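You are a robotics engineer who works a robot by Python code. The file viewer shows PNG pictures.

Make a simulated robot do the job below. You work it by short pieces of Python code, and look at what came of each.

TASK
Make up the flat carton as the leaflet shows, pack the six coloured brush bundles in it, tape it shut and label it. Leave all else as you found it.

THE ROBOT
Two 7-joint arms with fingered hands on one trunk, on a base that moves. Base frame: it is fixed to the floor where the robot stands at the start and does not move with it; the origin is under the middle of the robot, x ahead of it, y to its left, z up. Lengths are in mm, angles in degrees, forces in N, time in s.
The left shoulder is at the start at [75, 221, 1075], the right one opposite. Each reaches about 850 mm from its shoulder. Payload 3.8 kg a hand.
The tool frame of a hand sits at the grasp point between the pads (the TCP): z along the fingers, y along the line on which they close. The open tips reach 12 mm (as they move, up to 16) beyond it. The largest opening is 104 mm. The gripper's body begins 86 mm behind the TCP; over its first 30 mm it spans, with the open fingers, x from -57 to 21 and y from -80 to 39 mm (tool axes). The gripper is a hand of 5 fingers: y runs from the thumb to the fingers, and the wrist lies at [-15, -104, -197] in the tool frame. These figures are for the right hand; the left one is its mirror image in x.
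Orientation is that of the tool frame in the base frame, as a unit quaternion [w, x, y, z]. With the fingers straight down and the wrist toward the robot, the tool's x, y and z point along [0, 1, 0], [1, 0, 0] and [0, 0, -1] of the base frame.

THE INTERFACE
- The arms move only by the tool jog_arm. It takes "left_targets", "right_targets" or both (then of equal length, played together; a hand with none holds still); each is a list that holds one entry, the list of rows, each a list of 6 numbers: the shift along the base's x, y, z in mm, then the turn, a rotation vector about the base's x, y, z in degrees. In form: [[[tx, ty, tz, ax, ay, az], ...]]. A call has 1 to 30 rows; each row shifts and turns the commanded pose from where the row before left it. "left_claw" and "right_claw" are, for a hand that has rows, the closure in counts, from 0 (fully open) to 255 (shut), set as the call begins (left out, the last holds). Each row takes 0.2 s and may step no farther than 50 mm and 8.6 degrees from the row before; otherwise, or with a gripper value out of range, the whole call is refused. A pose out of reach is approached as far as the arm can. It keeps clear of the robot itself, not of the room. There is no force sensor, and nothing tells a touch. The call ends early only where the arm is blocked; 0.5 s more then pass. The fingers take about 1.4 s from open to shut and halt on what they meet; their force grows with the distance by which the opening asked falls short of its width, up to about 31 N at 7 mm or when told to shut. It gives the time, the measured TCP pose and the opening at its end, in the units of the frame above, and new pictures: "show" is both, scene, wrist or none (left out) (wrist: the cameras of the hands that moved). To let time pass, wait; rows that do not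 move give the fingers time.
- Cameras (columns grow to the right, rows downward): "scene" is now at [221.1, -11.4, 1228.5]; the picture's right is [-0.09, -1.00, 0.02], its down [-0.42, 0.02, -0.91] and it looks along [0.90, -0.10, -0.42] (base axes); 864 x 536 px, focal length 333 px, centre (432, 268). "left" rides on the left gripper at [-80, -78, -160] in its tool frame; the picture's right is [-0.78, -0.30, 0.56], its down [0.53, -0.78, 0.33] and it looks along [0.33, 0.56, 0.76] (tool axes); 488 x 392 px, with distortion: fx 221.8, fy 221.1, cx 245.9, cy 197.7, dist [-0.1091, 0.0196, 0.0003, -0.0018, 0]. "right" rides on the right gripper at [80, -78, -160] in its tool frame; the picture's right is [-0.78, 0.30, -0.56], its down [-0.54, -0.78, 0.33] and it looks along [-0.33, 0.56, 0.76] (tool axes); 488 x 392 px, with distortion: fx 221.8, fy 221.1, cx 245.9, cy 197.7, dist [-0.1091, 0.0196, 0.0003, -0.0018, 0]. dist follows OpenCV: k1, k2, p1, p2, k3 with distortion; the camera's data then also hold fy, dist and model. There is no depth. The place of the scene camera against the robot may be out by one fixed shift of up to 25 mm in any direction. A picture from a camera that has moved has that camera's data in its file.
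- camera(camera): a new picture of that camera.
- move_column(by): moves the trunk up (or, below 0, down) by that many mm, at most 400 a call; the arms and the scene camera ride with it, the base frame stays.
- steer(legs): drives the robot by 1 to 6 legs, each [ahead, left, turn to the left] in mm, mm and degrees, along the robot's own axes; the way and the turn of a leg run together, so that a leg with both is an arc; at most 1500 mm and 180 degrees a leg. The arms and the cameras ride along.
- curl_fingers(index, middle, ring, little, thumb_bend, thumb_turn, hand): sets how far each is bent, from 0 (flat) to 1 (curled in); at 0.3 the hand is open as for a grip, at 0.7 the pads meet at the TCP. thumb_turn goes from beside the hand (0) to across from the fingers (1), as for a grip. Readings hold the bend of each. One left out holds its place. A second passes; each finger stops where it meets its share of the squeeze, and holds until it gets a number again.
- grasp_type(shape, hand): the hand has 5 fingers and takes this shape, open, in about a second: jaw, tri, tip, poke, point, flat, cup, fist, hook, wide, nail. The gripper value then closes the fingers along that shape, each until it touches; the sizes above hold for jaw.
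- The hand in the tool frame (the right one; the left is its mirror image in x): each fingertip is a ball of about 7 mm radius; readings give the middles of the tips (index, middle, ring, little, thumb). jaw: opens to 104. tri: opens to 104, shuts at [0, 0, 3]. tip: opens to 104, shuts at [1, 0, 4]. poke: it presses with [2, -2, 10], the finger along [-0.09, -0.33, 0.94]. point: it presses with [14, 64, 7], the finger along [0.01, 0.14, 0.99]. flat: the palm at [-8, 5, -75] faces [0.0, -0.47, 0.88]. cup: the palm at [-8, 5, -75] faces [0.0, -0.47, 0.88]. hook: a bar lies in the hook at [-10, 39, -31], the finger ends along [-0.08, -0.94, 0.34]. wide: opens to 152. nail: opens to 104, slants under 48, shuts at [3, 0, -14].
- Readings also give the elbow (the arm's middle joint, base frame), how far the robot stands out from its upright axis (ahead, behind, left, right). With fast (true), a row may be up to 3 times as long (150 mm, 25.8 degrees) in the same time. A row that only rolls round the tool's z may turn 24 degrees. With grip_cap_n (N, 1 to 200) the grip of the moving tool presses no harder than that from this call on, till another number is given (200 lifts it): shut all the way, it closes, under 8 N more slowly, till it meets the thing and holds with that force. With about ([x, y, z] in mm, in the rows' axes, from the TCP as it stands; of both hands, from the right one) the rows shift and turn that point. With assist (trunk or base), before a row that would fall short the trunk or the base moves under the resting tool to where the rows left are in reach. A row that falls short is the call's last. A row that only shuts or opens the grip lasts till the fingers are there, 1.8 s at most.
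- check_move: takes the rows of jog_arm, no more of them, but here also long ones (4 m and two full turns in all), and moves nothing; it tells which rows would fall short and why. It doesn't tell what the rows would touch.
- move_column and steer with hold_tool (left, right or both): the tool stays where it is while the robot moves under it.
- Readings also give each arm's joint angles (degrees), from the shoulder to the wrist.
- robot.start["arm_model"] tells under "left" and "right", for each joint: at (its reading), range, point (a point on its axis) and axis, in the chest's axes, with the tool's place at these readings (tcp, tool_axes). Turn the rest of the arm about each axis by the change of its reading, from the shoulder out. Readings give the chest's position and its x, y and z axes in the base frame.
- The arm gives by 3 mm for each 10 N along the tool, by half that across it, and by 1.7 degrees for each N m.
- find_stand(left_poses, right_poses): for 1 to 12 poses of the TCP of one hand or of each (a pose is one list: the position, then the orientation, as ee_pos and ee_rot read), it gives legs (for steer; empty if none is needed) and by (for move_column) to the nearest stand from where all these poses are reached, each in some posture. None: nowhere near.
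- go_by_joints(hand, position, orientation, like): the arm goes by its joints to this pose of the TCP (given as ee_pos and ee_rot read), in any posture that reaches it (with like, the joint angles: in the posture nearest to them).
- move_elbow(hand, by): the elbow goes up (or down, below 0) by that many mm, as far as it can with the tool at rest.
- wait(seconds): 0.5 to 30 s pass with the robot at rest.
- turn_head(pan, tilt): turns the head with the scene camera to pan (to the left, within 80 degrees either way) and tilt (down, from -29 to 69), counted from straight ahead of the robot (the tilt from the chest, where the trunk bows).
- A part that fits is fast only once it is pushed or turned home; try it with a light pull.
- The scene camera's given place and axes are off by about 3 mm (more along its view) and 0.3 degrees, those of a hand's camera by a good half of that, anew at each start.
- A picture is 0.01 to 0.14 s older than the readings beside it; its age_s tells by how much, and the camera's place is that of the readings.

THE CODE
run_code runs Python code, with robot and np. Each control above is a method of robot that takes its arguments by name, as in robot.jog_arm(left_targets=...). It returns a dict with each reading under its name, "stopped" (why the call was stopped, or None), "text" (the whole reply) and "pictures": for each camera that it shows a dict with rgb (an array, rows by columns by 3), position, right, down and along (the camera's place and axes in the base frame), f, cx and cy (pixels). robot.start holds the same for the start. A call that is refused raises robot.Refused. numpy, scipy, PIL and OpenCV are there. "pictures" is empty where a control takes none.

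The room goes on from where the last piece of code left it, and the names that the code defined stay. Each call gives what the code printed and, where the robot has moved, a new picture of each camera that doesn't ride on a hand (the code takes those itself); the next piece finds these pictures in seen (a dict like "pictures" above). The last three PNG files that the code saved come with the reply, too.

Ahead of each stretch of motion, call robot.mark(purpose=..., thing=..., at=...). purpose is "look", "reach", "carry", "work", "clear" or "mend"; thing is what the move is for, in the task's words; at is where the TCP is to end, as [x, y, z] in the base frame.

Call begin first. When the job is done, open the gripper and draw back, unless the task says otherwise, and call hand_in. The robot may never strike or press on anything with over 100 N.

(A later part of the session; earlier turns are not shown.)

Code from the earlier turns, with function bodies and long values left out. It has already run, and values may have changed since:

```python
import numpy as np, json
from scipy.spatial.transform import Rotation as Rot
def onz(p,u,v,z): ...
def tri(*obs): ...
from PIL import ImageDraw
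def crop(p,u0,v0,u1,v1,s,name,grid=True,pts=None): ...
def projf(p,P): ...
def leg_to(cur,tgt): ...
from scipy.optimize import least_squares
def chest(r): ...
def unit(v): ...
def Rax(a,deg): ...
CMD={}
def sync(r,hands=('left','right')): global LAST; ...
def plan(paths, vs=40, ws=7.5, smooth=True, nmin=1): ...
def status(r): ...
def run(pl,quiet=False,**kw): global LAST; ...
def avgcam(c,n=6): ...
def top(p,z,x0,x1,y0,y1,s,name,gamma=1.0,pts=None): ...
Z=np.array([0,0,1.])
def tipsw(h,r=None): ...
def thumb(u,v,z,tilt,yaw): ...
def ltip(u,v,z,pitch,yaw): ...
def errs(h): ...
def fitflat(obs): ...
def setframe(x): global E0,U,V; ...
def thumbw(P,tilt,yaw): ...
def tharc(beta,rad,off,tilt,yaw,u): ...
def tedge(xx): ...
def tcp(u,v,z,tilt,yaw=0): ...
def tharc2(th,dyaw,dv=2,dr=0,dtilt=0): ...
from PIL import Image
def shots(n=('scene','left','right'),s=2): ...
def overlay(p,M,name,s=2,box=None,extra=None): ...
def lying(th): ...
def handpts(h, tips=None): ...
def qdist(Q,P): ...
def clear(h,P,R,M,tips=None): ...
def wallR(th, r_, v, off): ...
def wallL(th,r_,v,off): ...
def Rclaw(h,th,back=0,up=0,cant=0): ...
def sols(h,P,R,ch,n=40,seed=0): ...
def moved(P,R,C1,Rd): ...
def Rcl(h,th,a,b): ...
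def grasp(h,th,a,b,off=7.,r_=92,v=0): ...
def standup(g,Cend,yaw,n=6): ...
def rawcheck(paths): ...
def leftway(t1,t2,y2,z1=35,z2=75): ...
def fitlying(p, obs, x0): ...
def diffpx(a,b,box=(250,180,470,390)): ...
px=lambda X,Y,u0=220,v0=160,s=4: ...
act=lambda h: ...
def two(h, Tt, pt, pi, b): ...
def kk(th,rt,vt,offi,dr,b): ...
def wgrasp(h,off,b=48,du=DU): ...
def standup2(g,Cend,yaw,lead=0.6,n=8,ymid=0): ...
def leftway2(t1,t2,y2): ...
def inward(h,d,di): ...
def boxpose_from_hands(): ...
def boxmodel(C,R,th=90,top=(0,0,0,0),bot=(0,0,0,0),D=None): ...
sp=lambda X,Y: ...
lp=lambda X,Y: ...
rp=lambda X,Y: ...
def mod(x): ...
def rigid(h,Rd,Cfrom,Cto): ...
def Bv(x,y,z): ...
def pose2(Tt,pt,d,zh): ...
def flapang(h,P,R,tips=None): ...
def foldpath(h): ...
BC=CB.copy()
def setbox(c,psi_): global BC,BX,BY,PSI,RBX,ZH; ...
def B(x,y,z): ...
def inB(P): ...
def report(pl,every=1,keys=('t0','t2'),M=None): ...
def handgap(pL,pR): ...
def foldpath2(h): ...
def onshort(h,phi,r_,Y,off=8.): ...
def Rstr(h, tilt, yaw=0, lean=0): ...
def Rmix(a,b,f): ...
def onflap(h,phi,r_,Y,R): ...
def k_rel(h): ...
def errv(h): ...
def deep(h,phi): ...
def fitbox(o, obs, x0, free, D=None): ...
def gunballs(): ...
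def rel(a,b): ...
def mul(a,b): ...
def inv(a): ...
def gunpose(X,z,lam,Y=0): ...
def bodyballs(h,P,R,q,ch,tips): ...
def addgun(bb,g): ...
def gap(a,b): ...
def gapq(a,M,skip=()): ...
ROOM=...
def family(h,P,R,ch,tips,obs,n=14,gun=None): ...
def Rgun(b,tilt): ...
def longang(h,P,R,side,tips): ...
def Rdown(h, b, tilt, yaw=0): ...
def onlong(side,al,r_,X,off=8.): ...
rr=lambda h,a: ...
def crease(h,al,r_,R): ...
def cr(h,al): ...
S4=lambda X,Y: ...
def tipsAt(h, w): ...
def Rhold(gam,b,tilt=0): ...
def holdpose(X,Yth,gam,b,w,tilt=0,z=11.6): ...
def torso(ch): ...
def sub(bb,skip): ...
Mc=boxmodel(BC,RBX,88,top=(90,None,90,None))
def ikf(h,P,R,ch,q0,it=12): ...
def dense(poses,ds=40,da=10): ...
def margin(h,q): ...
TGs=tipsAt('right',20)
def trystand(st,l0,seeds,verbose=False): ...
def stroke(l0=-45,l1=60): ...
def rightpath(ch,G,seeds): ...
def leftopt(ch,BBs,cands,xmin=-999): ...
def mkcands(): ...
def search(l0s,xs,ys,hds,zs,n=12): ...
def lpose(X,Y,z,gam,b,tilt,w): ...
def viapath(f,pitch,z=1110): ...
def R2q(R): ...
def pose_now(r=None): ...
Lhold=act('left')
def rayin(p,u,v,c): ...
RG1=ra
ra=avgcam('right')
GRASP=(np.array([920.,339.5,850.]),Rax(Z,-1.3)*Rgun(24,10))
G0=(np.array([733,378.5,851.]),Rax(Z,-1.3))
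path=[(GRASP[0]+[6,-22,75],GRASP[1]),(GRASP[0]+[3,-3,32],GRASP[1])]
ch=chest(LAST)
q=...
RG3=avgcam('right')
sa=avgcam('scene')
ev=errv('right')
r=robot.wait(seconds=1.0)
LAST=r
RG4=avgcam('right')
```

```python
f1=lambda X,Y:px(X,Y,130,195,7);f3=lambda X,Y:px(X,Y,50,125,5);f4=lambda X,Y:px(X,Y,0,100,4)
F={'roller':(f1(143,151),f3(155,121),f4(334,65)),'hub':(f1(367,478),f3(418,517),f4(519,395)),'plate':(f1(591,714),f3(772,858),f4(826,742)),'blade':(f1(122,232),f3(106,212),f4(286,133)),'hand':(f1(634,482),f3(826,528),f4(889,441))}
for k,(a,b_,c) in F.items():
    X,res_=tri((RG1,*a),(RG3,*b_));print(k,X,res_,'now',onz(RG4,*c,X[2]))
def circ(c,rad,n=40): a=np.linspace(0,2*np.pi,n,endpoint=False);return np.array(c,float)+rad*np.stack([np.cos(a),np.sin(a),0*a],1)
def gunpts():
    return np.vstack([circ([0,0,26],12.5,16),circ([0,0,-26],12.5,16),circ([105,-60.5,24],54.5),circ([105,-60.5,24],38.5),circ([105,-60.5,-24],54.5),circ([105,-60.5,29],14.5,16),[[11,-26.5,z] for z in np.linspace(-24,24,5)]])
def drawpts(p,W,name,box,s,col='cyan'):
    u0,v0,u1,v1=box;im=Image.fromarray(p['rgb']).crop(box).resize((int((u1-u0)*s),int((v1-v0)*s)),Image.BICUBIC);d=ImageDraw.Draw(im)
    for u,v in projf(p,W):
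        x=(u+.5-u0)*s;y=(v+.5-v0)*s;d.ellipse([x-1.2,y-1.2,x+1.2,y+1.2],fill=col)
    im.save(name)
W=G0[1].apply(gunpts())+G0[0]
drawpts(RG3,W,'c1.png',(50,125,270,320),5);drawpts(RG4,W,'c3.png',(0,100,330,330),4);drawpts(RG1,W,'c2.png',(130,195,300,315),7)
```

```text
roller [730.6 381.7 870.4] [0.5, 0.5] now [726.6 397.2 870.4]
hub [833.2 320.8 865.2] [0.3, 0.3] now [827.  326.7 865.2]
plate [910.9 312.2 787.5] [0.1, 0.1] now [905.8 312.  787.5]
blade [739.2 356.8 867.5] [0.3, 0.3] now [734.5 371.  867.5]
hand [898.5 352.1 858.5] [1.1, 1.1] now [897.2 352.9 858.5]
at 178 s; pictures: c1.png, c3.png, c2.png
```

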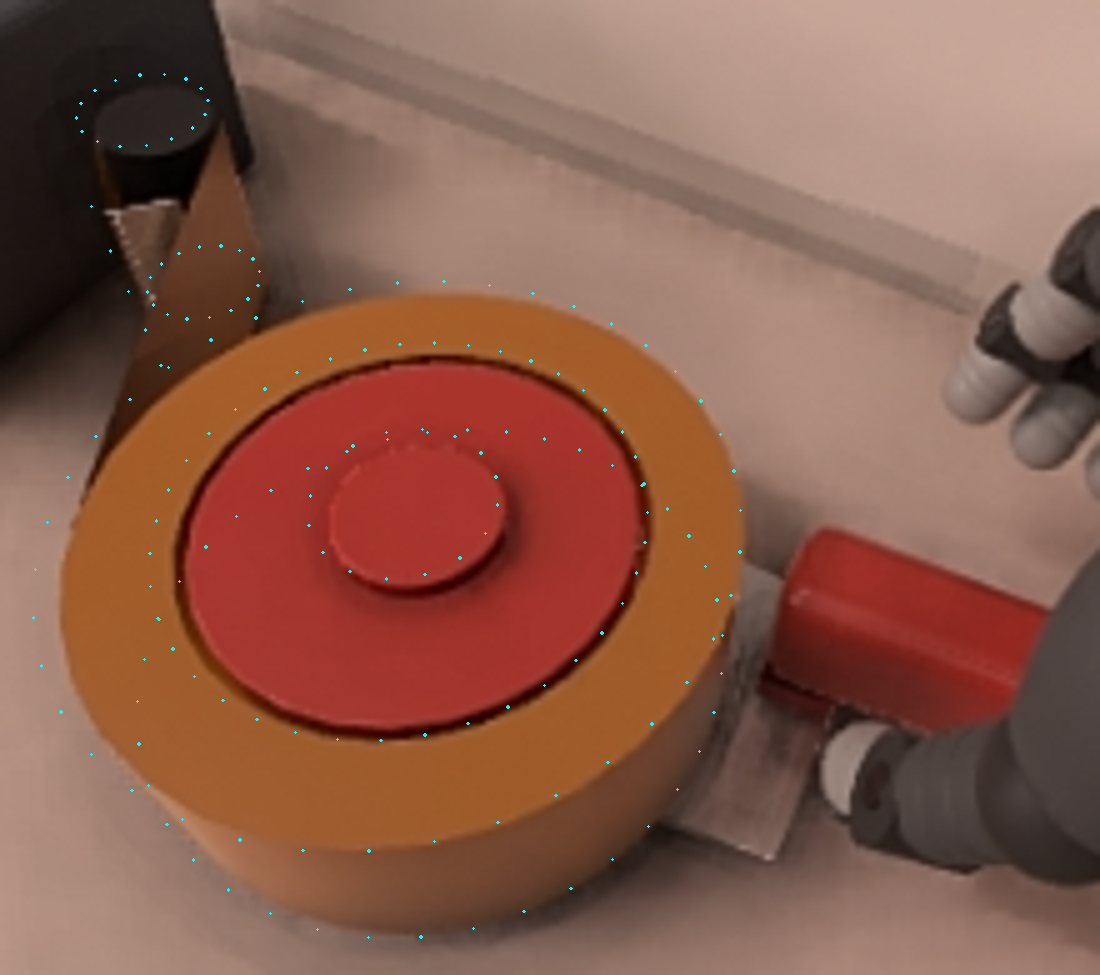

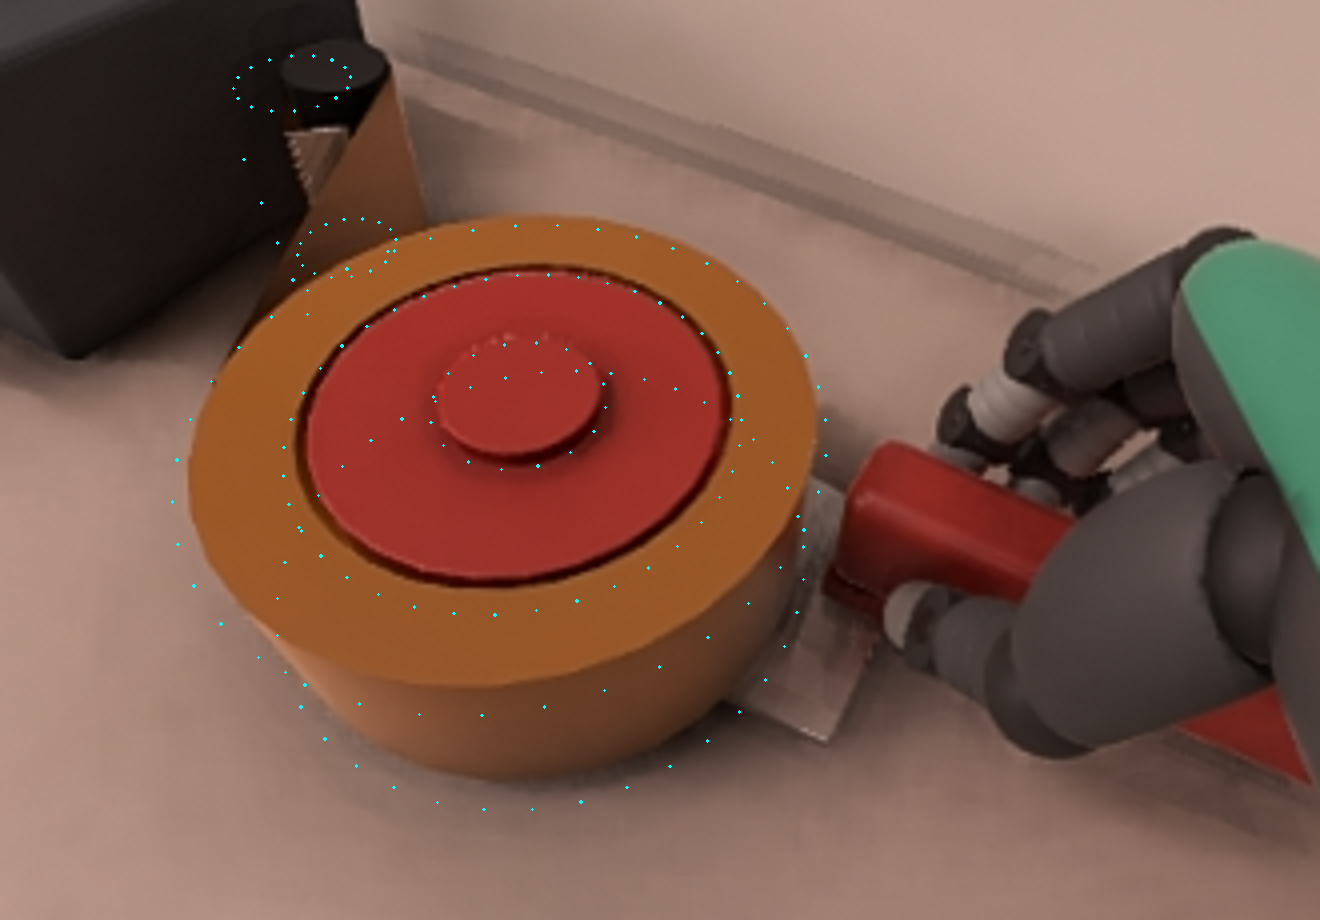

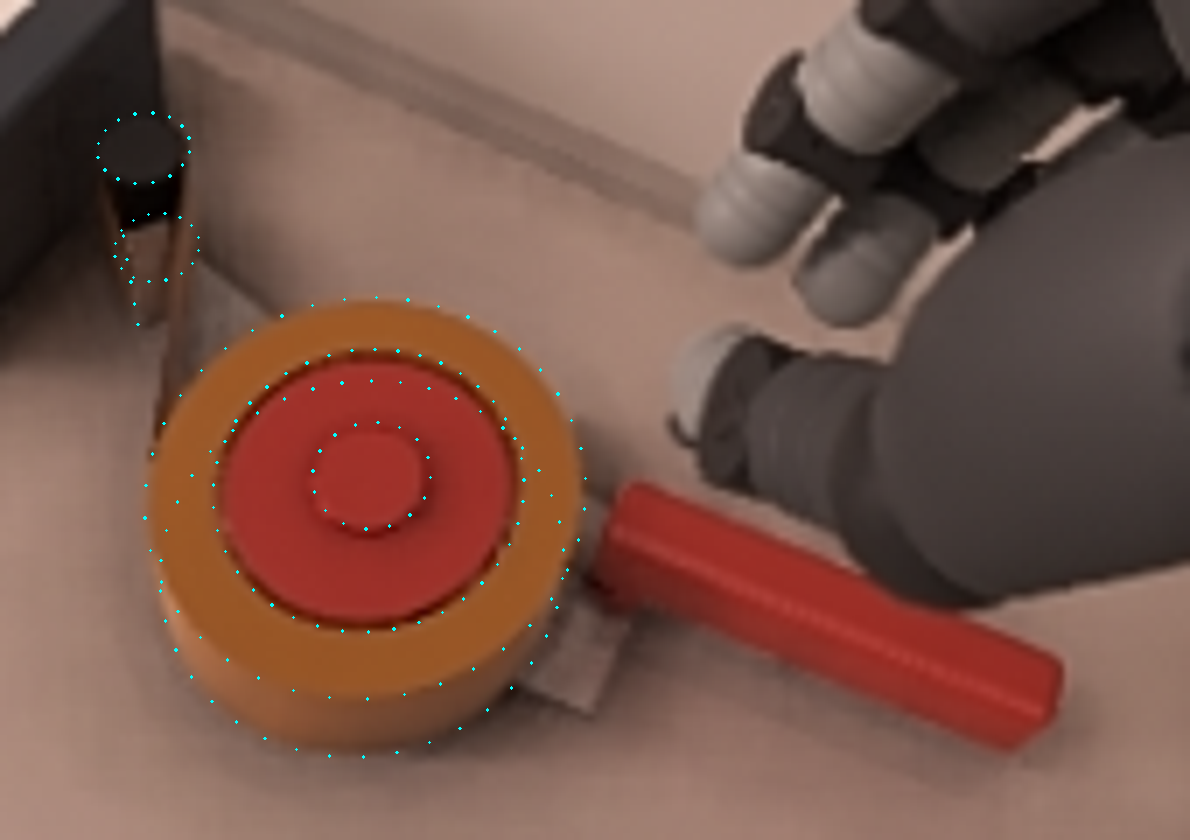

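```python
HZ={'roller':871.5,'hub':874,'plate':819.5,'blade':870.5}
P3={k:onz(RG3,*F[k][1],z) for k,z in HZ.items()};P1={k:onz(RG1,*F[k][0],z) for k,z in HZ.items()};P4={k:onz(RG4,*F[k][2],z) for k,z in HZ.items()}
for k in HZ: print(k,P1[k],P3[k],P4[k])
G0=(np.array([*P3['roller'][:2],846.]),Rax(Z,-1.3));GF={k:G0[1].inv().apply(P3[k]-G0[0]) for k in HZ};print(GF)
def fitgun(obs,g0,w0=0.02):
    def mk(x): return g0[0]+x[:3],Rot.from_rotvec(np.radians(x[3:]))*g0[1]
    def f(x):
        g=mk(x);return np.concatenate([np.array(projf(p,(g[1].apply(GF[k] if isinstance(k,str) else k)+g[0])[None]))[0]-[u,v] for k,p,u,v in obs]+[x*w0])
    s=least_squares(f,np.zeros(6));print('gun fit dx',s.x,'res',np.abs(s.fun[:-6]).max().round(2));return mk(s.x)
G1=fitgun([(k,RG4,*F[k][2]) for k in HZ],G0,np.array([.02,.02,.5,.5,.5,.02]))
TG=rel(G1,act('right'));print(TG[0],TG[1].as_matrix().round(2))
def gunpts():
    c=GF['hub']*[1,1,0];return np.vstack([circ([0,0,25.5],12,16),circ([0,0,-25.5],12,16),circ(c+[0,0,24],54),circ(c+[0,0,24],38),circ(c+[0,0,-24],54),circ(c+[0,0,28],14,16),[[*GF['blade'][:2],z] for z in np.linspace(-24,24,5)]])
drawpts(RG4,G1[1].apply(gunpts())+G1[0],'c3.png',(0,100,330,330),4)
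def stroke(l0=-45,l1=60): return [(146,-50,l0),(146,3,l0+8),(110,17,-12),(0,17,0),(-110,17,12),(-146,3,l1-10),(-146,-50,l1),(-150,-55,25)]
seeds=[[44,35,-3,29,133,-98,-147],[40,56,-29,56,169,-81,-146]]
c1=[('H1',CMD['left'],tipsAt('left',29))]
res=search((-25,),(820,868,910),(-420,-450,-480),(90,97),(1240,1300),14)
```

```text
roller [730.9 380.5 871.5] [731.8 381.3 871.5] [728.  395.9 871.5]
hub [834.8 316.8 874. ] [837.3 316.7 874. ] [832.  320.9 874. ]
plate [910.6 301.7 819.5] [911.5 302.1 819.5] [906.6 300.5 819.5]
blade [740.5 355.  870.5] [742.2 355.  870.5] [738.2 368.1 870.5]
{'roller': array([ 0. ,  0. , 25.5]), 'hub': array([107. , -62.1,  28. ]), 'plate': array([181.5, -75. , -26.5]), 'blade': array([ 11. , -26.1,  24.5])}
gun fit dx [ 1.3 10.8  2.8  0.4 -0.  -4.3] res 0.67
[192.  -36.1  -1.2] [[-0.9 -0.1 -0.4]
 [-0.1  1.   0.1]
 [ 0.4  0.2 -0.9]]
(27, -25, (820, -450, 90, 1300), 9, (42, 'wrist', 'torso'), (27, 'H1', (27, 'f3', 'roller'), [60.0, 39.0, -63.0, 100.0, -78.0, 87.0, 104.0]), (33, (-40, -25, -25, -35), (33, 'f0', 'roller'), [45.0, 40.0, -50.0, 80.0, -53.0, 61.0, 125.0]))
(27, -25, (820, -450, 97, 1300), 10, (49, 'wrist', 'torso'), (27, 'H1', (27, 'f3', 'roller'), [64.0, 29.0, -66.0, 93.0, -79.0, 89.0, 101.0]), (29, (-100, -25, -25, -35), (29, 'f0', 'roller'), [46.0, 39.0, -51.0, 80.0, -52.0, 67.0, 123.0]))
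(27, -25, (820, -480, 90, 1300), 12, (69, 'wrist', 'torso'), (27, 'H1', (27, 'f3', 'roller'), [63.0, 35.0, -63.0, 92.0, -78.0, 89.0, 100.0]), (29, (-100, -25, -25, -35), (29, 'f0', 'roller'), [45.0, 45.0, -49.0, 79.0, -48.0, 65.0, 121.0]))
(27, -25, (820, -480, 97, 1300), 14, (72, 'wrist', 'head'), (27, 'H1', (27, 'f3', 'roller'), [66.0, 25.0, -66.0, 84.0, -79.0, 91.0, 97.0]), (29, (-100, -25, -25, -35), (29, 'f0', 'roller'), [51.0, 34.0, -52.0, 71.0, -52.0, 70.0, 121.0]))
(np.float64(22.039910392959563), -25, (868, -480, 97, 1240), 7, (39, 'wrist', 'head'), (27, 'H1', (27, 'f3', 'roller'), [71.0, 33.0, -60.0, 92.0, -74.0, 98.0, 100.0]), (29, (-100, -25, -25, -35), (29, 'f0', 'roller'), [56.0, 43.0, -49.0, 78.0, -48.0, 73.0, 127.0]))
(20, -25, (820, -480, 90, 1240), 10, (20, 'wrist', 'head'), (27, 'H1', (27, 'f3', 'roller'), [69.0, 37.0, -59.0, 98.0, -74.0, 93.0, 107.0]), (33, (-40, -25, -25, -35), (33, 'f0', 'roller'), [54.0, 40.0, -47.0, 81.0, -54.0, 64.0, 133.0]))
(np.float64(18.378572104272163), -25, (868, -450, 97, 1300), 6, (70, 'wrist', 'head'), (27, 'H1', (27, 'f3', 'roller'), [62.0, 36.0, -64.0, 94.0, -77.0, 92.0, 97.0]), (28, (-100, -25, -25, -35), (28, 'fore', 'handle'), [65.0, 49.0, -80.0, 77.0, -26.0, 64.0, 109.0]))
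(16, -25, (820, -420, 90, 1300), 6, (16, 'wrist', 'torso'), (27, 'H1', (27, 'f3', 'roller'), [58.0, 42.0, -62.0, 107.0, -79.0, 86.0, 107.0]), (30, (-40, -25, -25, -35), (30, 'upper', 'cuff'), [63.0, 51.0, -80.0, 89.0, -28.0, 49.0, 113.0]))
(16, -25, (820, -480, 97, 1240), 13, (16, 'wrist', 'head'), (27, 'H1', (27, 'f3', 'roller'), [73.0, 27.0, -62.0, 90.0, -75.0, 95.0, 104.0]), (33, (-40, -25, -25, -35), (33, 'f0', 'roller'), [75.0, 35.0, -78.0, 72.0, -32.0, 58.0, 121.0]))
(np.float64(13.783004524119463), -25, (820, -420, 97, 1300), 5, (24, 'wrist', 'torso'), (27, 'H1', (27, 'f3', 'roller'), [62.0, 33.0, -66.0, 101.0, -79.0, 88.0, 105.0]), (33, (-40, -25, -25, -35), (33, 'f0', 'roller'), [46.0, 34.0, -51.0, 81.0, -57.0, 63.0, 127.0]))
(np.float64(13.253087584129801), -25, (868, -450, 97, 1240), 4, (18, 'wrist', 'head'), (27, 'H1', (27, 'f3', 'roller'), [69.0, 37.0, -59.0, 100.0, -73.0, 96.0, 104.0]), (29, (-100, -25, -25, -35), (29, 'f0', 'roller'), [51.0, 48.0, -46.0, 87.0, -48.0, 71.0, 129.0]))
(13, -25, (868, -480, 97, 1300), 9, (90, 'wrist', 'head'), (27, 'H1', (27, 'f3', 'roller'), [65.0, 31.0, -64.0, 86.0, -77.0, 93.0, 93.0]), (13, (-100, -25, -25, -35), (13, 'fore', 'handle'), [67.0, 43.0, -80.0, 67.0, -27.0, 68.0, 108.0]))
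(np.float64(10.000462599006106), -25, (868, -480, 90, 1300), 3, (89, 'fore', 'torso'), (27, 'H1', (27, 'f3', 'roller'), [61.0, 42.0, -61.0, 93.0, -76.0, 91.0, 96.0]), (28, (-100, -25, -25, -35), (28, 'fore', 'handle'), [64.0, 55.0, -79.0, 76.0, -23.0, 64.0, 107.0]))
at 178 s; pictures: c3.png
```

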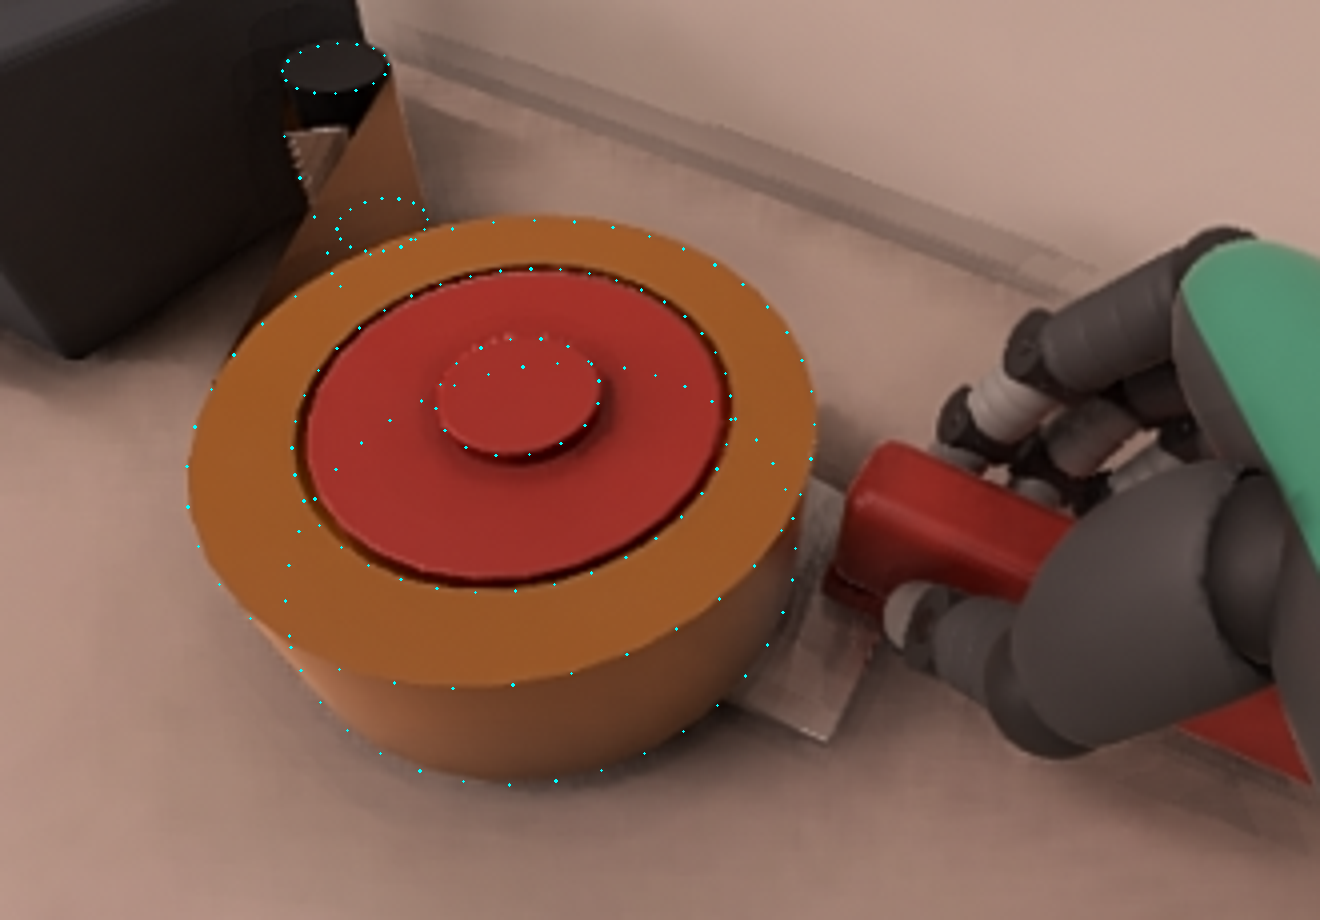

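```python
hubc=GF['hub']*[1,1,0]
_c=[[0,0,-14],[0,0,0],[0,0,14]]+[[11,-26,z] for z in(-22,0,22)]+[list(p) for z in(-12,12) for p in circ(hubc+[0,0,z],42,12)]+[[x,-36,0] for x in np.linspace(182,280,7)]+[[178,-72,-26],[178,-20,-26],[50,-30,-26]]
GB=(np.array(_c,float),np.array([12]*3+[2]*3+[13]*24+[17]*7+[4]*3,float),['roller']*3+['blade']*3+['roll']*24+['handle']*7+['plate']*3)
ROOM['dispR']=np.array([[719,313,817],[719,421,817],[719,421,894],[719,313,894.]]);ROOM['dispT']=np.array([[585,285,897],[719,285,897],[719,421,897],[585,421,897.]])
ROOM['wall']=np.array([[400,468,700.],[1600,440,700],[1600,440,1500],[400,468,1500]])
GS=gunpose(178,-50,-35)
rv=(GS[1]*G1[1].inv()).as_rotvec();print('turn',np.degrees(np.linalg.norm(rv)),unit(rv))
def gat(pt,R): return np.array(pt,float),R
Ra=Rax([0,1,0],-12)*G1[1];Rb=Rax(Z,12)*Rax([0,1,0],-35)*G1[1];Rc=Rax(Z,45)*Rax([0,1,0],-55)*G1[1]
GP=[gat(G1[0]+[14,-3,3],Ra),gat([790,355,852],Rb),gat([880,290,865],Rc),gat([965,195,900],Rmix(Rc,GS[1],.6)),GS]
ch=chest(LAST);q=np.array(LAST['right_joint angles']);bL=bodyballs('left',*act('left'),LAST['left_joint angles'],ch,None)
for g in dense([G1]+GP,45,14):
    P,R=mul(g,TG);q,e=ikf('right',P,R,ch,q,40);bb=addgun(bodyballs('right',P,R,q,ch,TGs),g)
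    print(g[0].round(),P.round(),q.round(),round(e,1),gapq(bb,Mc),gapq(bb,ROOM),gap(bb,bL)[0],round((bb[0][:,2]-bb[1]).min()))
for k in range(1,6): print(k,rawcheck({'right':[mul(g,TG) for g in GP[:k]]}))
```

```text
turn 123.00486685340326 [ 0.8 -0.2  0.6]
[733. 392. 849.] [921. 337. 847.] [ 66.   9. -47.  42.  44. -37.  29.] 0.0 (38, 'fore', 'w0') (1, 'roller', 'dispR') 220 818
[747. 389. 852.] [931. 334. 889.] [ 71.  11. -52.  50.  35. -49.  35.] 0.0 (41, 'fore', 'w0') (12, 'roller', 'dispR') 211 826
[769. 372. 852.] [946. 335. 925.] [ 75.  12. -55.  51.  35. -55.  26.] 0.0 (57, 'fore', 'w0') (31, 'roller', 'dispR') 212 827
[790. 355. 852.] [952. 334. 958.] [ 80.  11. -58.  52.  34. -60.  18.] 0.0 (61, 'cam', 't2') (50, 'roller', 'dispR') 206 829
[820. 333. 856.] [972. 335. 979.] [ 80.  17. -58.  58.  40. -58.   4.] 0.1 (55, 'cam', 'w1') (46, 'handle', 'leaf') 219 834
[850. 312. 861.] [987. 334. 999.] [ 81.  21. -58.  62.  46. -56. -11.] 0.1 (65, 'cam', 'w1') (40, 'handle', 'leaf') 220 839
[880. 290. 865.] [ 996.  328. 1018.] [ 81.  25. -58.  66.  53. -55. -26.] 0.1 (81, 'cam', 'w1') (41, 'handle', 'leaf') 225 845
[901. 266. 874.] [1020.  310. 1022.] [ 75.  35. -53.  75.  66. -47. -40.] 0.0 (97, 'blade', 'w1') (16, 'handle', 'leaf') 251 854
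[922. 242. 882.] [1044.  292. 1027.] [ 68.  42. -47.  79.  86. -43. -63.] 0.0 (81, 'roller', 'w1') (11, 'handle', 'leaf') 290 864
[944. 219. 891.] [1066.  275. 1033.] [ 62.  44. -39.  77. 107. -47. -89.] 0.0 (70, 'roller', 'w1') (2, 'roll', 'leaf') 314 874
[965. 195. 900.] [1087.  258. 1039.] [  59.   44.  -32.   70.  121.  -58. -109.] 0.0 (73, 'roller', 'b1') (4, 'roll', 'leaf') 303 884
[969. 161. 923.] [1089.  230. 1061.] [  57.   44.  -27.   69.  129.  -67. -117.] 0.1 (59, 'roller', 'w1') (24, 'roll', 'leafside') 272 908
[973. 127. 946.] [1090.  202. 1083.] [  57.   43.  -24.   67.  135.  -77. -124.] 0.1 (46, 'roller', 'w1') (46, 'roll', 'leafside') 244 933
[976.  93. 970.] [1090.  174. 1106.] [  58.   42.  -22.   64.  140.  -87. -128.] 0.0 (32, 'roller', 'w1') (72, 'roll', 'leafside') 219 958
1 every row is in reach

2 every row is in reach

3 every row is in reach

4 every row is in reach

5 every row is in reach
at 178 s; pictures: scene
```

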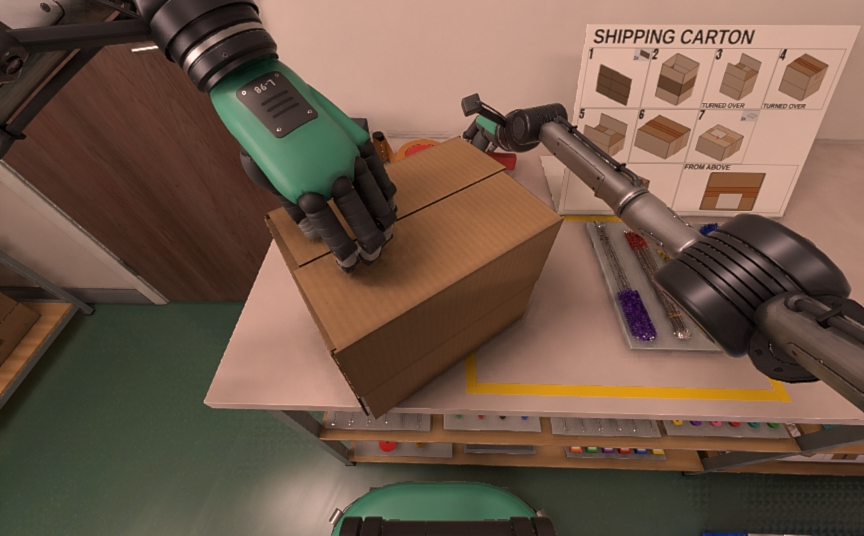

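```python
bias=errv('right')
def gt(g): P,R=mul(g,TG);return P,R
robot.mark(purpose='carry',thing='tape gun',at=[float(v) for v in gt(GS)[0]])
Rc=Rax(Z,42)*Rax([0,1,0],-57)*G1[1]
GP=[gat(G1[0]+[14,-3,3],Ra),gat([790,355,852],Rb),gat([862,285,868],Rc)]
pl=plan({'right':[gt(g) for g in GP]},vs=22,ws=6)
r=run(pl);print(r['right_fingertips'])
RG5=avgcam('right');gnow=mul(act('right'),inv(TG));drawpts(RG5,gnow[1].apply(gunpts())+gnow[0],'c3.png',(0,80,330,330),4)
```

```text
t 180.9 stopped: None
  left [ 758.2  -68.7 1037.9] err [ 2.6 -3.6  7.7] [ 0.1  0.2 -0.2] w 41.9 bend [0.55, 0.53, 0.53, 0.53, 0.55, 1.0] q [ 71  48 -47 117 -63  99 120] elb [ 443. -170. 1088.]
  right [ 974.6  313.5 1020.8] err [-0.9  0.1 -3.7] [-0.2 -0.2  0.3] w 12.0 bend [0.65, 0.67, 0.68, 0.7, 0.63, 1.0] q [ 81  25 -60  72  46 -58 -16] elb [1190.  -96. 1099.]
[[7.7, 14.2, 4.2], [-11.0, 12.4, 3.6], [-26.5, 11.3, -0.7], [-41.4, 10.4, -12.4], [1.4, -16.3, 3.3]]
at 181 s; pictures: scene, c3.png
```

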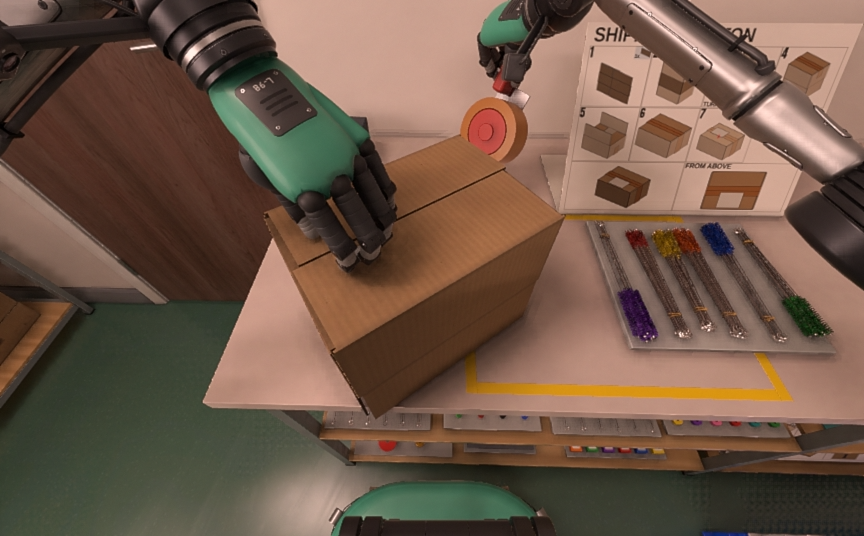

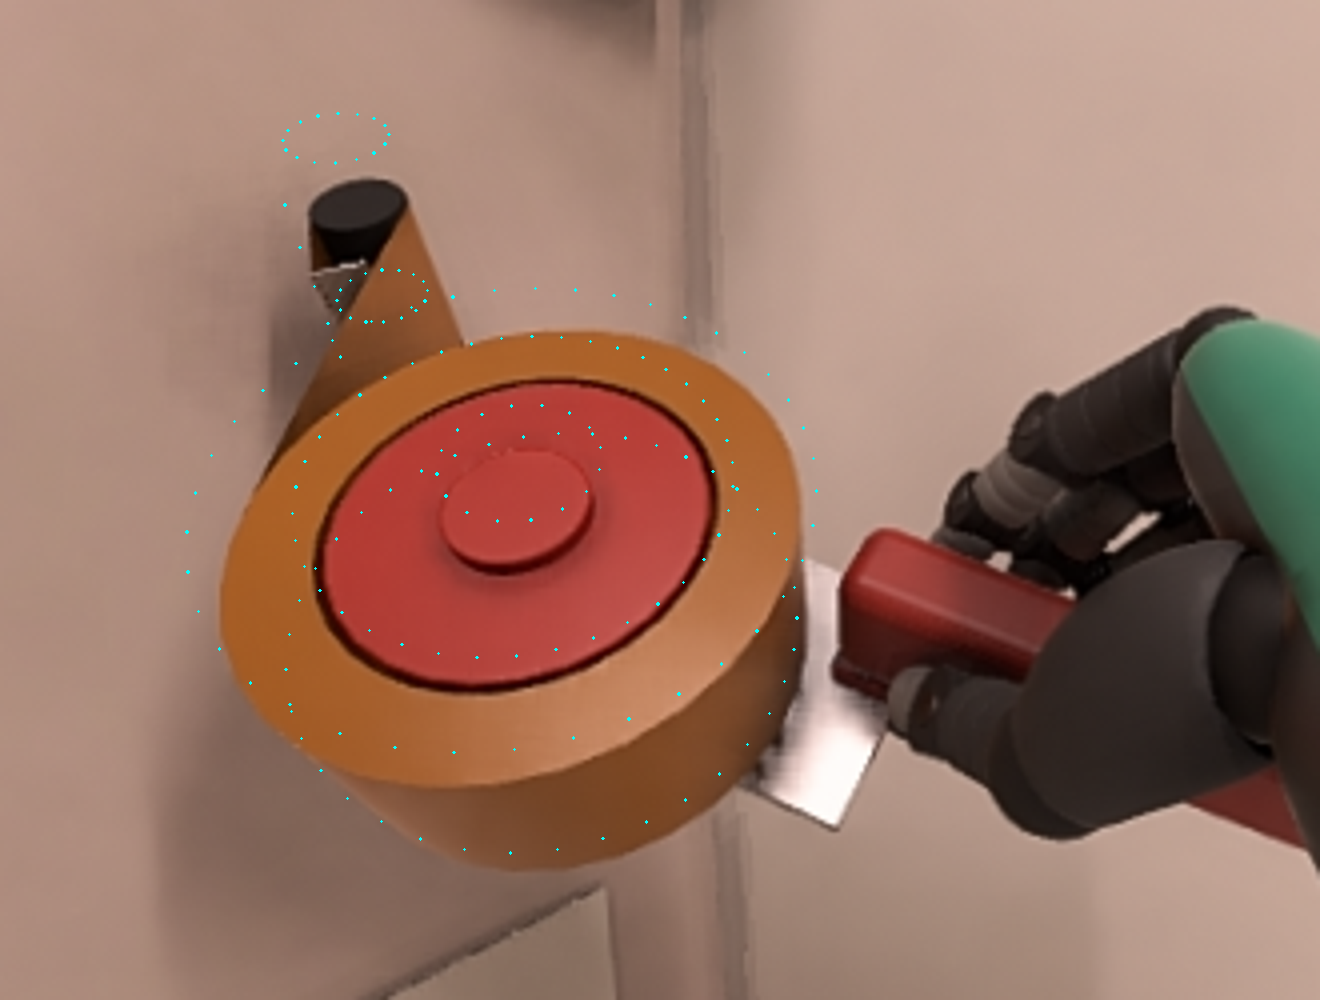

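```python
f5=lambda X,Y:px(X,Y,0,80,4)
sa=avgcam('scene');crop(sa,440,50,560,180,8,'c1.png')
G2=fitgun([('roller',RG5,*f5(358,206)),('hub',RG5,*f5(517,509)),('plate',RG5,*f5(835,828)),('blade',RG5,*f5(311,274)),(np.array([192,-36,-1.]),RG5,*projf(RG5,act('right')[0][None])[0])],gnow,np.array([.02,.02,.02,.05,.05,.05]))
TG2=rel(G2,act('right'));print(TG2[0],np.degrees((TG2[1]*TG[1].inv()).as_rotvec()))
RG6=avgcam('right');drawpts(RG6,G2[1].apply(gunpts())+G2[0],'c3.png',(0,80,330,330),4);drawpts(sa,G2[1].apply(gunpts())+G2[0],'c2.png',(440,50,560,180),8)
print('lowest',(G2[1].apply(gunpts())+G2[0])[:,2].min())
```

```text
gun fit dx [12.5 14.5 -9.2  6.7 -3.4  2.2] res 2.24
[191.4 -34.5   0. ] [-3.9  6.7  1. ]
lowest 832.9437484395719
at 181 s; pictures: c1.png, c3.png, c2.png
```

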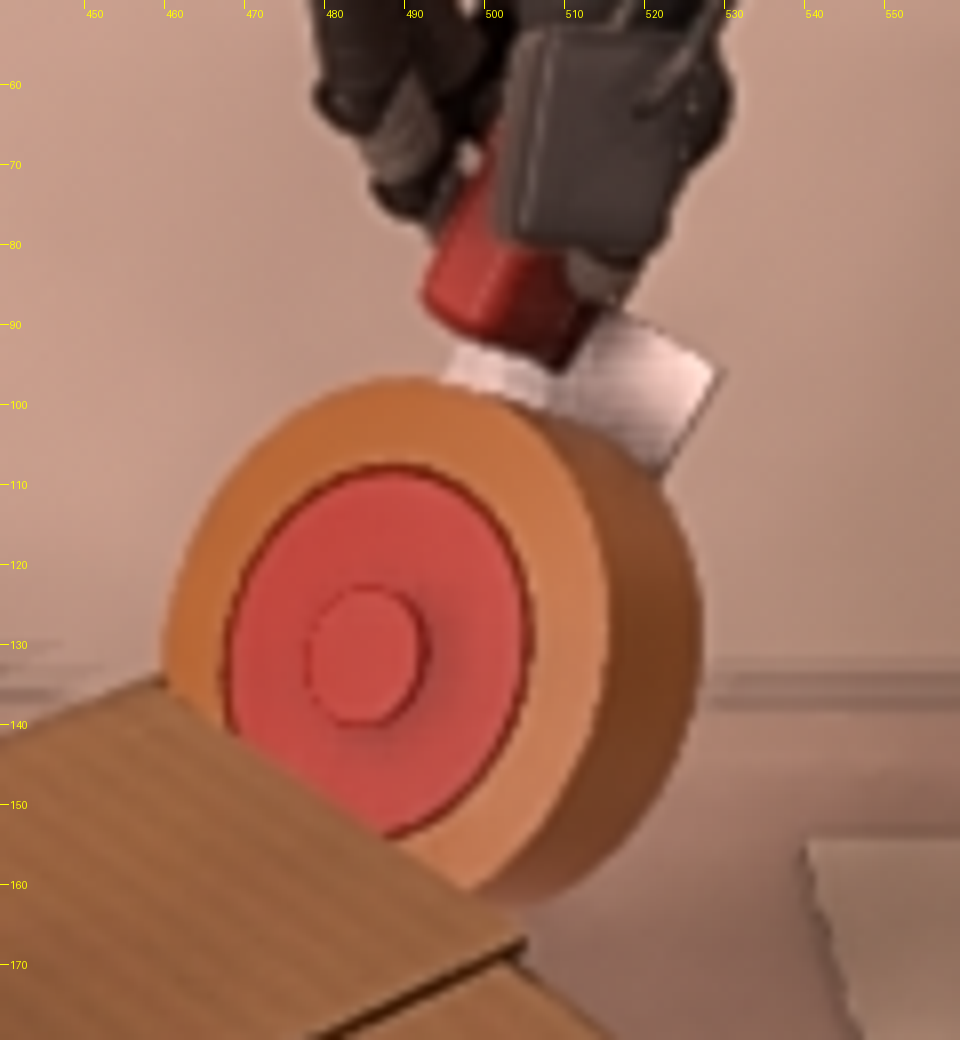

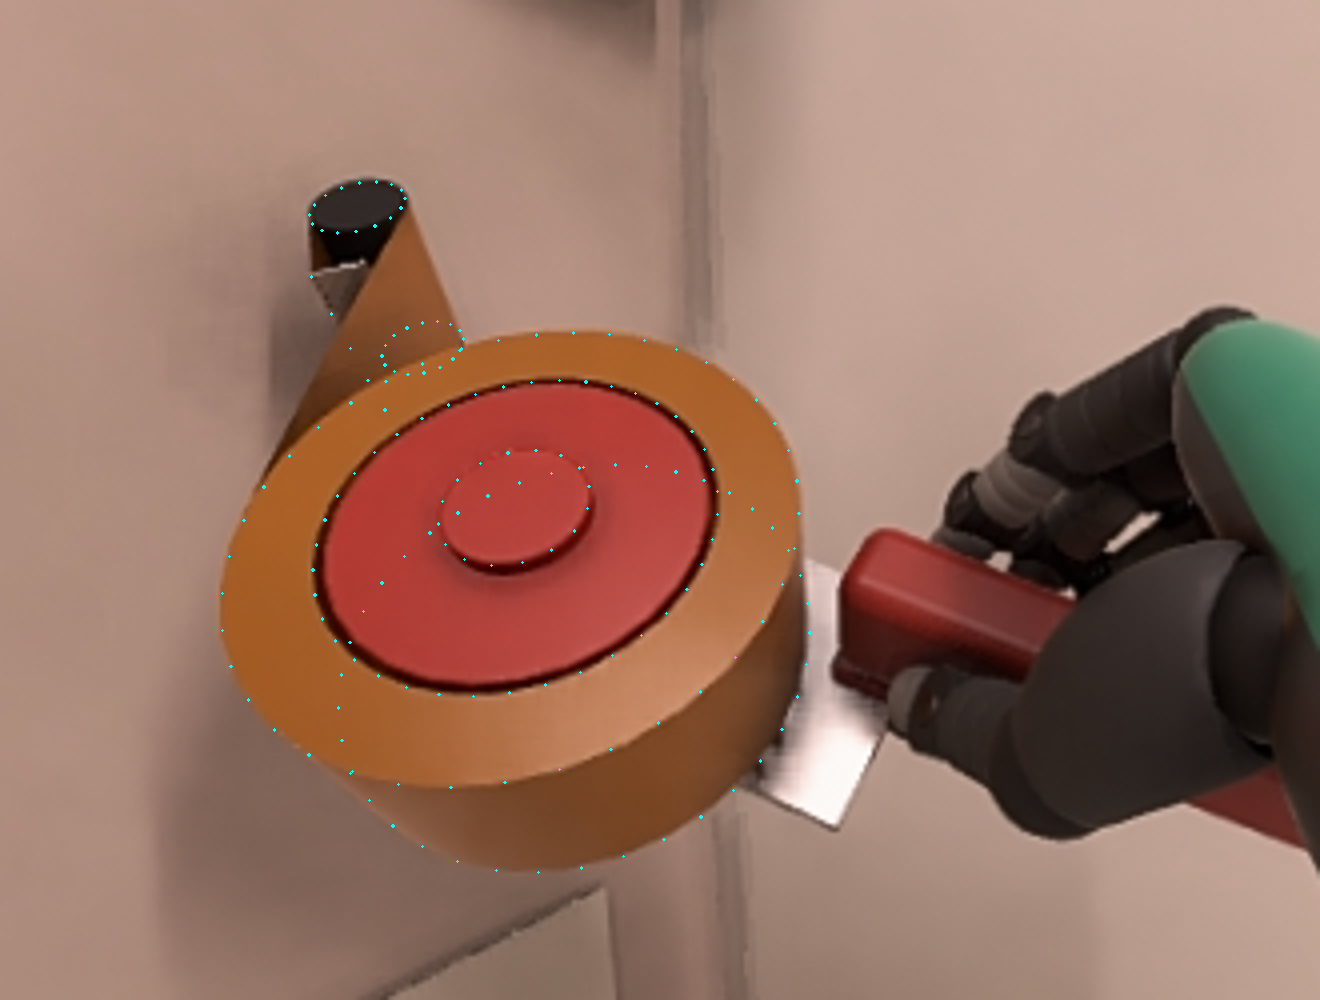

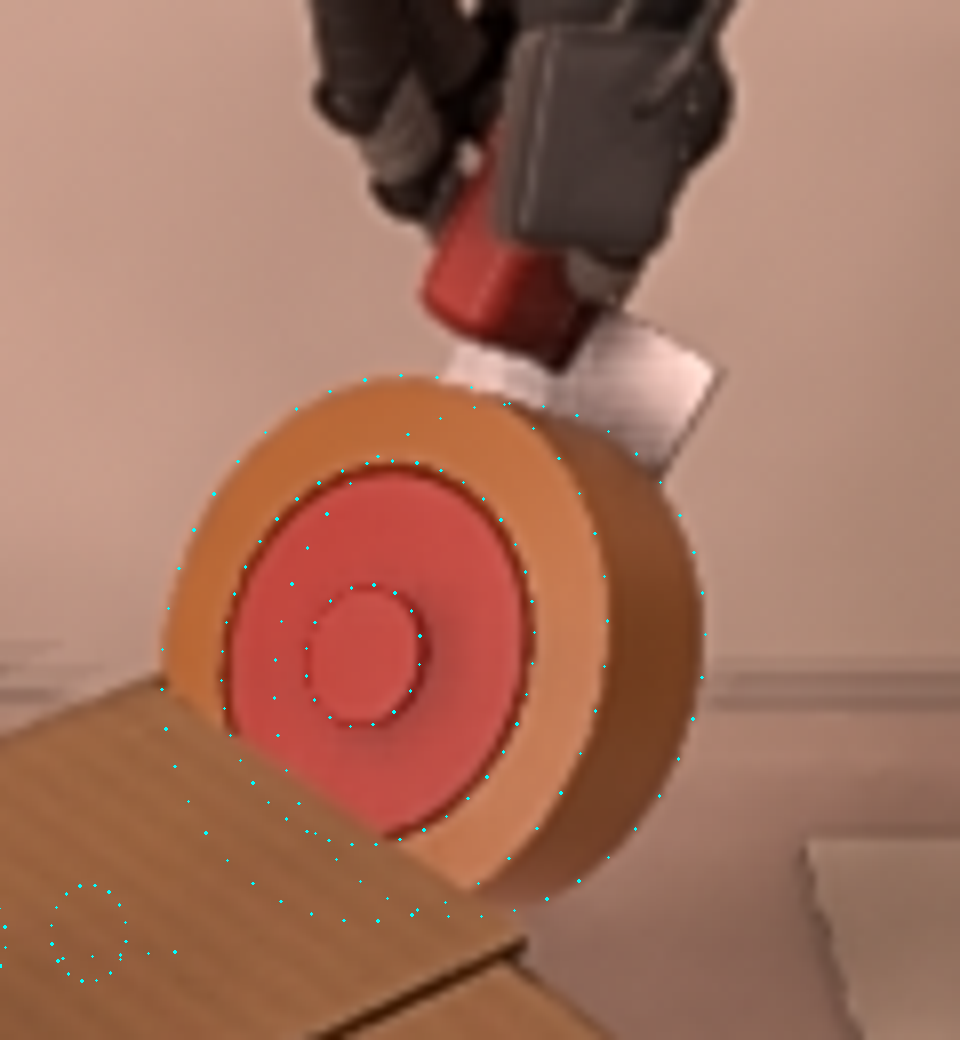

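```python
from scipy.ndimage import map_coordinates,gaussian_filter
def trackgun(p,g0,tcp=None,show=None,rng=(9,5,3,2.5)):
    I=gaussian_filter(p['rgb'].astype(float),(.6,.6,0));g=g0
    Cs=[(hubc+[0,0,24],54,48,'e'),(hubc+[0,0,24],37.6,40,'v'),(np.array([0,0,25.5]),12,20,'e'),(hubc+[0,0,28],14,14,'e')]
    def mk(x): return g0[0]+x[:3],Rot.from_rotvec(np.radians(x[3:]))*g0[1]
    # the red disc gives the first guess
    x=np.zeros(6)
    for w in rng:
        g=mk(x);PT=[];UV=[];NN=[];WW=[]
        for c,rad,n,kind in Cs:
            if rad==14 and w>4: continue
            a=circ(c,rad,n);b=circ(c,rad*1.05,n);u=np.array(projf(p,g[1].apply(a)+g[0]));t=np.roll(u,-1,0)-np.roll(u,1,0);nn=np.stack([t[:,1],-t[:,0]],1);nn/=np.linalg.norm(nn,axis=1)[:,None]
            s=np.arange(-w,w+.01,.25);S=u[:,None]+nn[:,None]*s[None,:,None]
            V=np.stack([map_coordinates(I[...,k],[S[...,1],S[...,0]],order=1,mode='nearest') for k in range(3)],-1)
            if kind=='v': sc=V[...,0].max(1)[:,None]-V[...,0]
            else:
                Vn=np.concatenate([np.log(V+12),3*np.log((V[...,:1]+12)/(V[...,2:]+12))],-1);sc=np.linalg.norm(np.gradient(Vn,axis=1),axis=2)
            j=(sc*np.exp(-(s/w)**2*.5)).argmax(1)
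            PT.append(a);UV.append(u+nn*s[j][:,None]);NN.append(nn);WW.append(np.full(n,2. if rad==12 else (.4 if rad==14 else 1.)))
        PT,UV,NN,WW=map(np.concatenate,(PT,UV,NN,WW))
        def f(z):
            g=mk(z);e=((np.array(projf(p,g[1].apply(PT)+g[0]))-UV)*NN).sum(1)*WW
            ex=(g[1].apply([191,-35,0])+g[0]-tcp)*.15 if tcp is not None else []
            return np.concatenate([e,ex,z*.01])
        s_=least_squares(f,x,loss='soft_l1',f_scale=.5);x=s_.x
    g=mk(x);med=np.median(np.abs(s_.fun[:len(PT)]))
    if show: drawpts(p,g[1].apply(gunpts())+g[0],show,(0,60,330,330),3)
    return g,med
def gun(show='g.png',upd=True):
    global TG,GN,RGN
    RGN=avgcam('right',4);a=act('right');GN,med=trackgun(RGN,mul(a,inv(TG)),a[0],show);t=rel(GN,a)
    print('gun med %.2f'%med,'TG',t[0],'drot',np.degrees((t[1]*TG[1].inv()).as_rotvec()),'vs ref',np.degrees((t[1]*TGref[1].inv()).as_rotvec()))
    h_=GN[1].apply([1,0,0]);z_=GN[1].apply([0,0,1])
    print(' roller in B',inB(GN[0])[0],'lean %.1f'%np.degrees(np.arctan2(-h_@BX,h_[2])),'axis dX %.1f dZ %.1f deg'%(np.degrees(np.arcsin(z_@BX)),np.degrees(np.arcsin(z_[2]))))
    if upd: TG=t
TG=TGref=TG2
r=robot.move_column(by=130,hold_tool='left');LAST=r;sync(r,['right']);status(r)
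if not r['stopped']:
    r=robot.steer(legs=[leg_to(pose_now(),(828,-468,94))],hold_tool='left');LAST=r;sync(r,['right']);status(r)
print(pose_now(),r['chest position'],inB(tipsw('left')));gun()
```

```text
t 183.5 stopped: None
  left [ 758.   -68.7 1037.7] err [ 2.4 -3.6  7.5] [ 0.   0.3 -0.3] w 41.9 bend [0.55, 0.53, 0.53, 0.53, 0.55, 1.0] q [ 55  49 -57 110 -76  89 104] elb [ 444. -220. 1184.]
  right [ 975.2  313.9 1150.9] err [0. 0. 0.] [0. 0. 0.] w 11.6 bend [0.65, 0.66, 0.67, 0.69, 0.62, 1.0] q [ 70  14 -43  60  36 -59 -29] elb [1140. -123. 1212.]
t 185.5 stopped: None
  left [ 758.2  -67.2 1038.4] err [ 2.6 -2.1  8.2] [-0.   0.1 -0.3] w 42.3 bend [0.54, 0.53, 0.53, 0.53, 0.55, 1.0] q [ 62  32 -61  93 -80  92 101] elb [ 461. -238. 1179.]
  right [ 886.3  273.8 1150.7] err [0. 0. 0.] [0. 0. 0.] w 12.0 bend [0.65, 0.66, 0.68, 0.7, 0.62, 1.0] q [ 70  14 -43  60  36 -59 -29] elb [1077. -151. 1211.]
[827.9, -458.9, 93.9] [830.5, -485.7, 1299.5] [[ -90.6  -34.5   14.7]
 [ -74.6  -30.1   14.6]
 [ -57.7  -27.8   20.3]
 [ -43.8  -26.3   32.5]
 [-100.    20.    16. ]]
gun med 0.39 TG [191.7 -35.7  -0.1] drot [-1.2  5.2  0.9] vs ref [-1.2  5.2  0.9]
 roller in B [128.2 247.4 -40.4] lean -22.2 axis dX -64.6 dZ 20.5 deg
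at 185 s; pictures: scene, g.png
```

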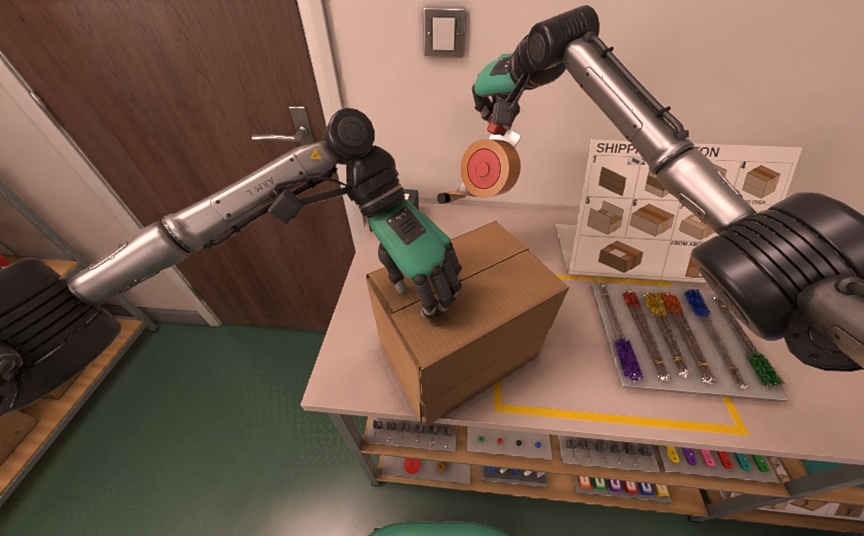

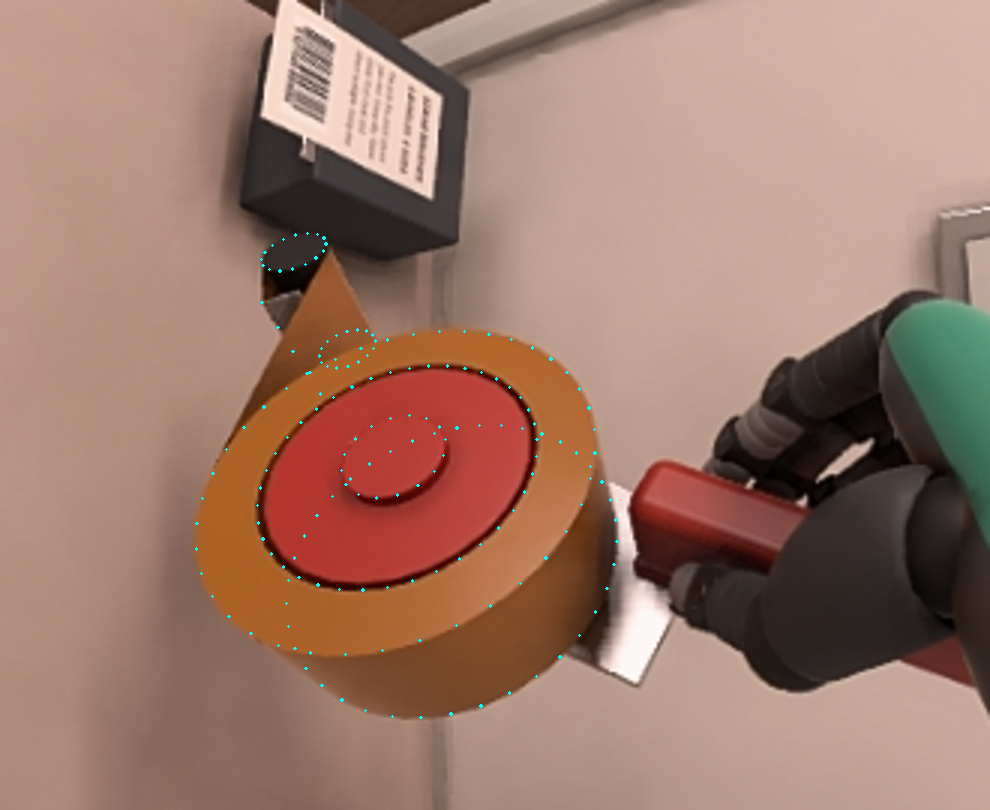

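```python
o={'scene':avgcam('scene'),'left':avgcam('left',3)}
M=boxmodel(BC,RBX,87.6,top=(87,None,87,None))
overlay(o['scene'],M,'ov_s.png',5,(350,205,590,435));overlay(o['left'],M,'ov_l.png',2)
for l0 in(-25,-32,-40):
    S=[(178,-50,l0)]+stroke(l0);path=[gt(gunpose(205,-30,-12,Y=130))]+[gt(gunpose(*s)) for s in S]
    print(l0,rawcheck({'right':path}))
```

```text
-25 right hand would fall short: row 1, 2, 9 (row 1: the arm is stretched; short by 19.0 mm and 15.0 degrees; another posture of the arm reaches the last pose; with assist the robot looks for a place from which the rows are in reach)

-32 right hand would fall short: row 1, 2, 9 (row 1: the arm is stretched; short by 19.0 mm and 15.0 degrees; another posture of the arm reaches the last pose; with assist the robot looks for a place from which the rows are in reach)

-40 right hand would fall short: row 1, 2, 3, 9 (row 1: the arm is stretched; short by 19.0 mm and 15.0 degrees; another posture of the arm reaches the last pose; with assist the robot looks for a place from which the rows are in reach)
at 185 s; pictures: scene, ov_s.png, ov_l.png
```

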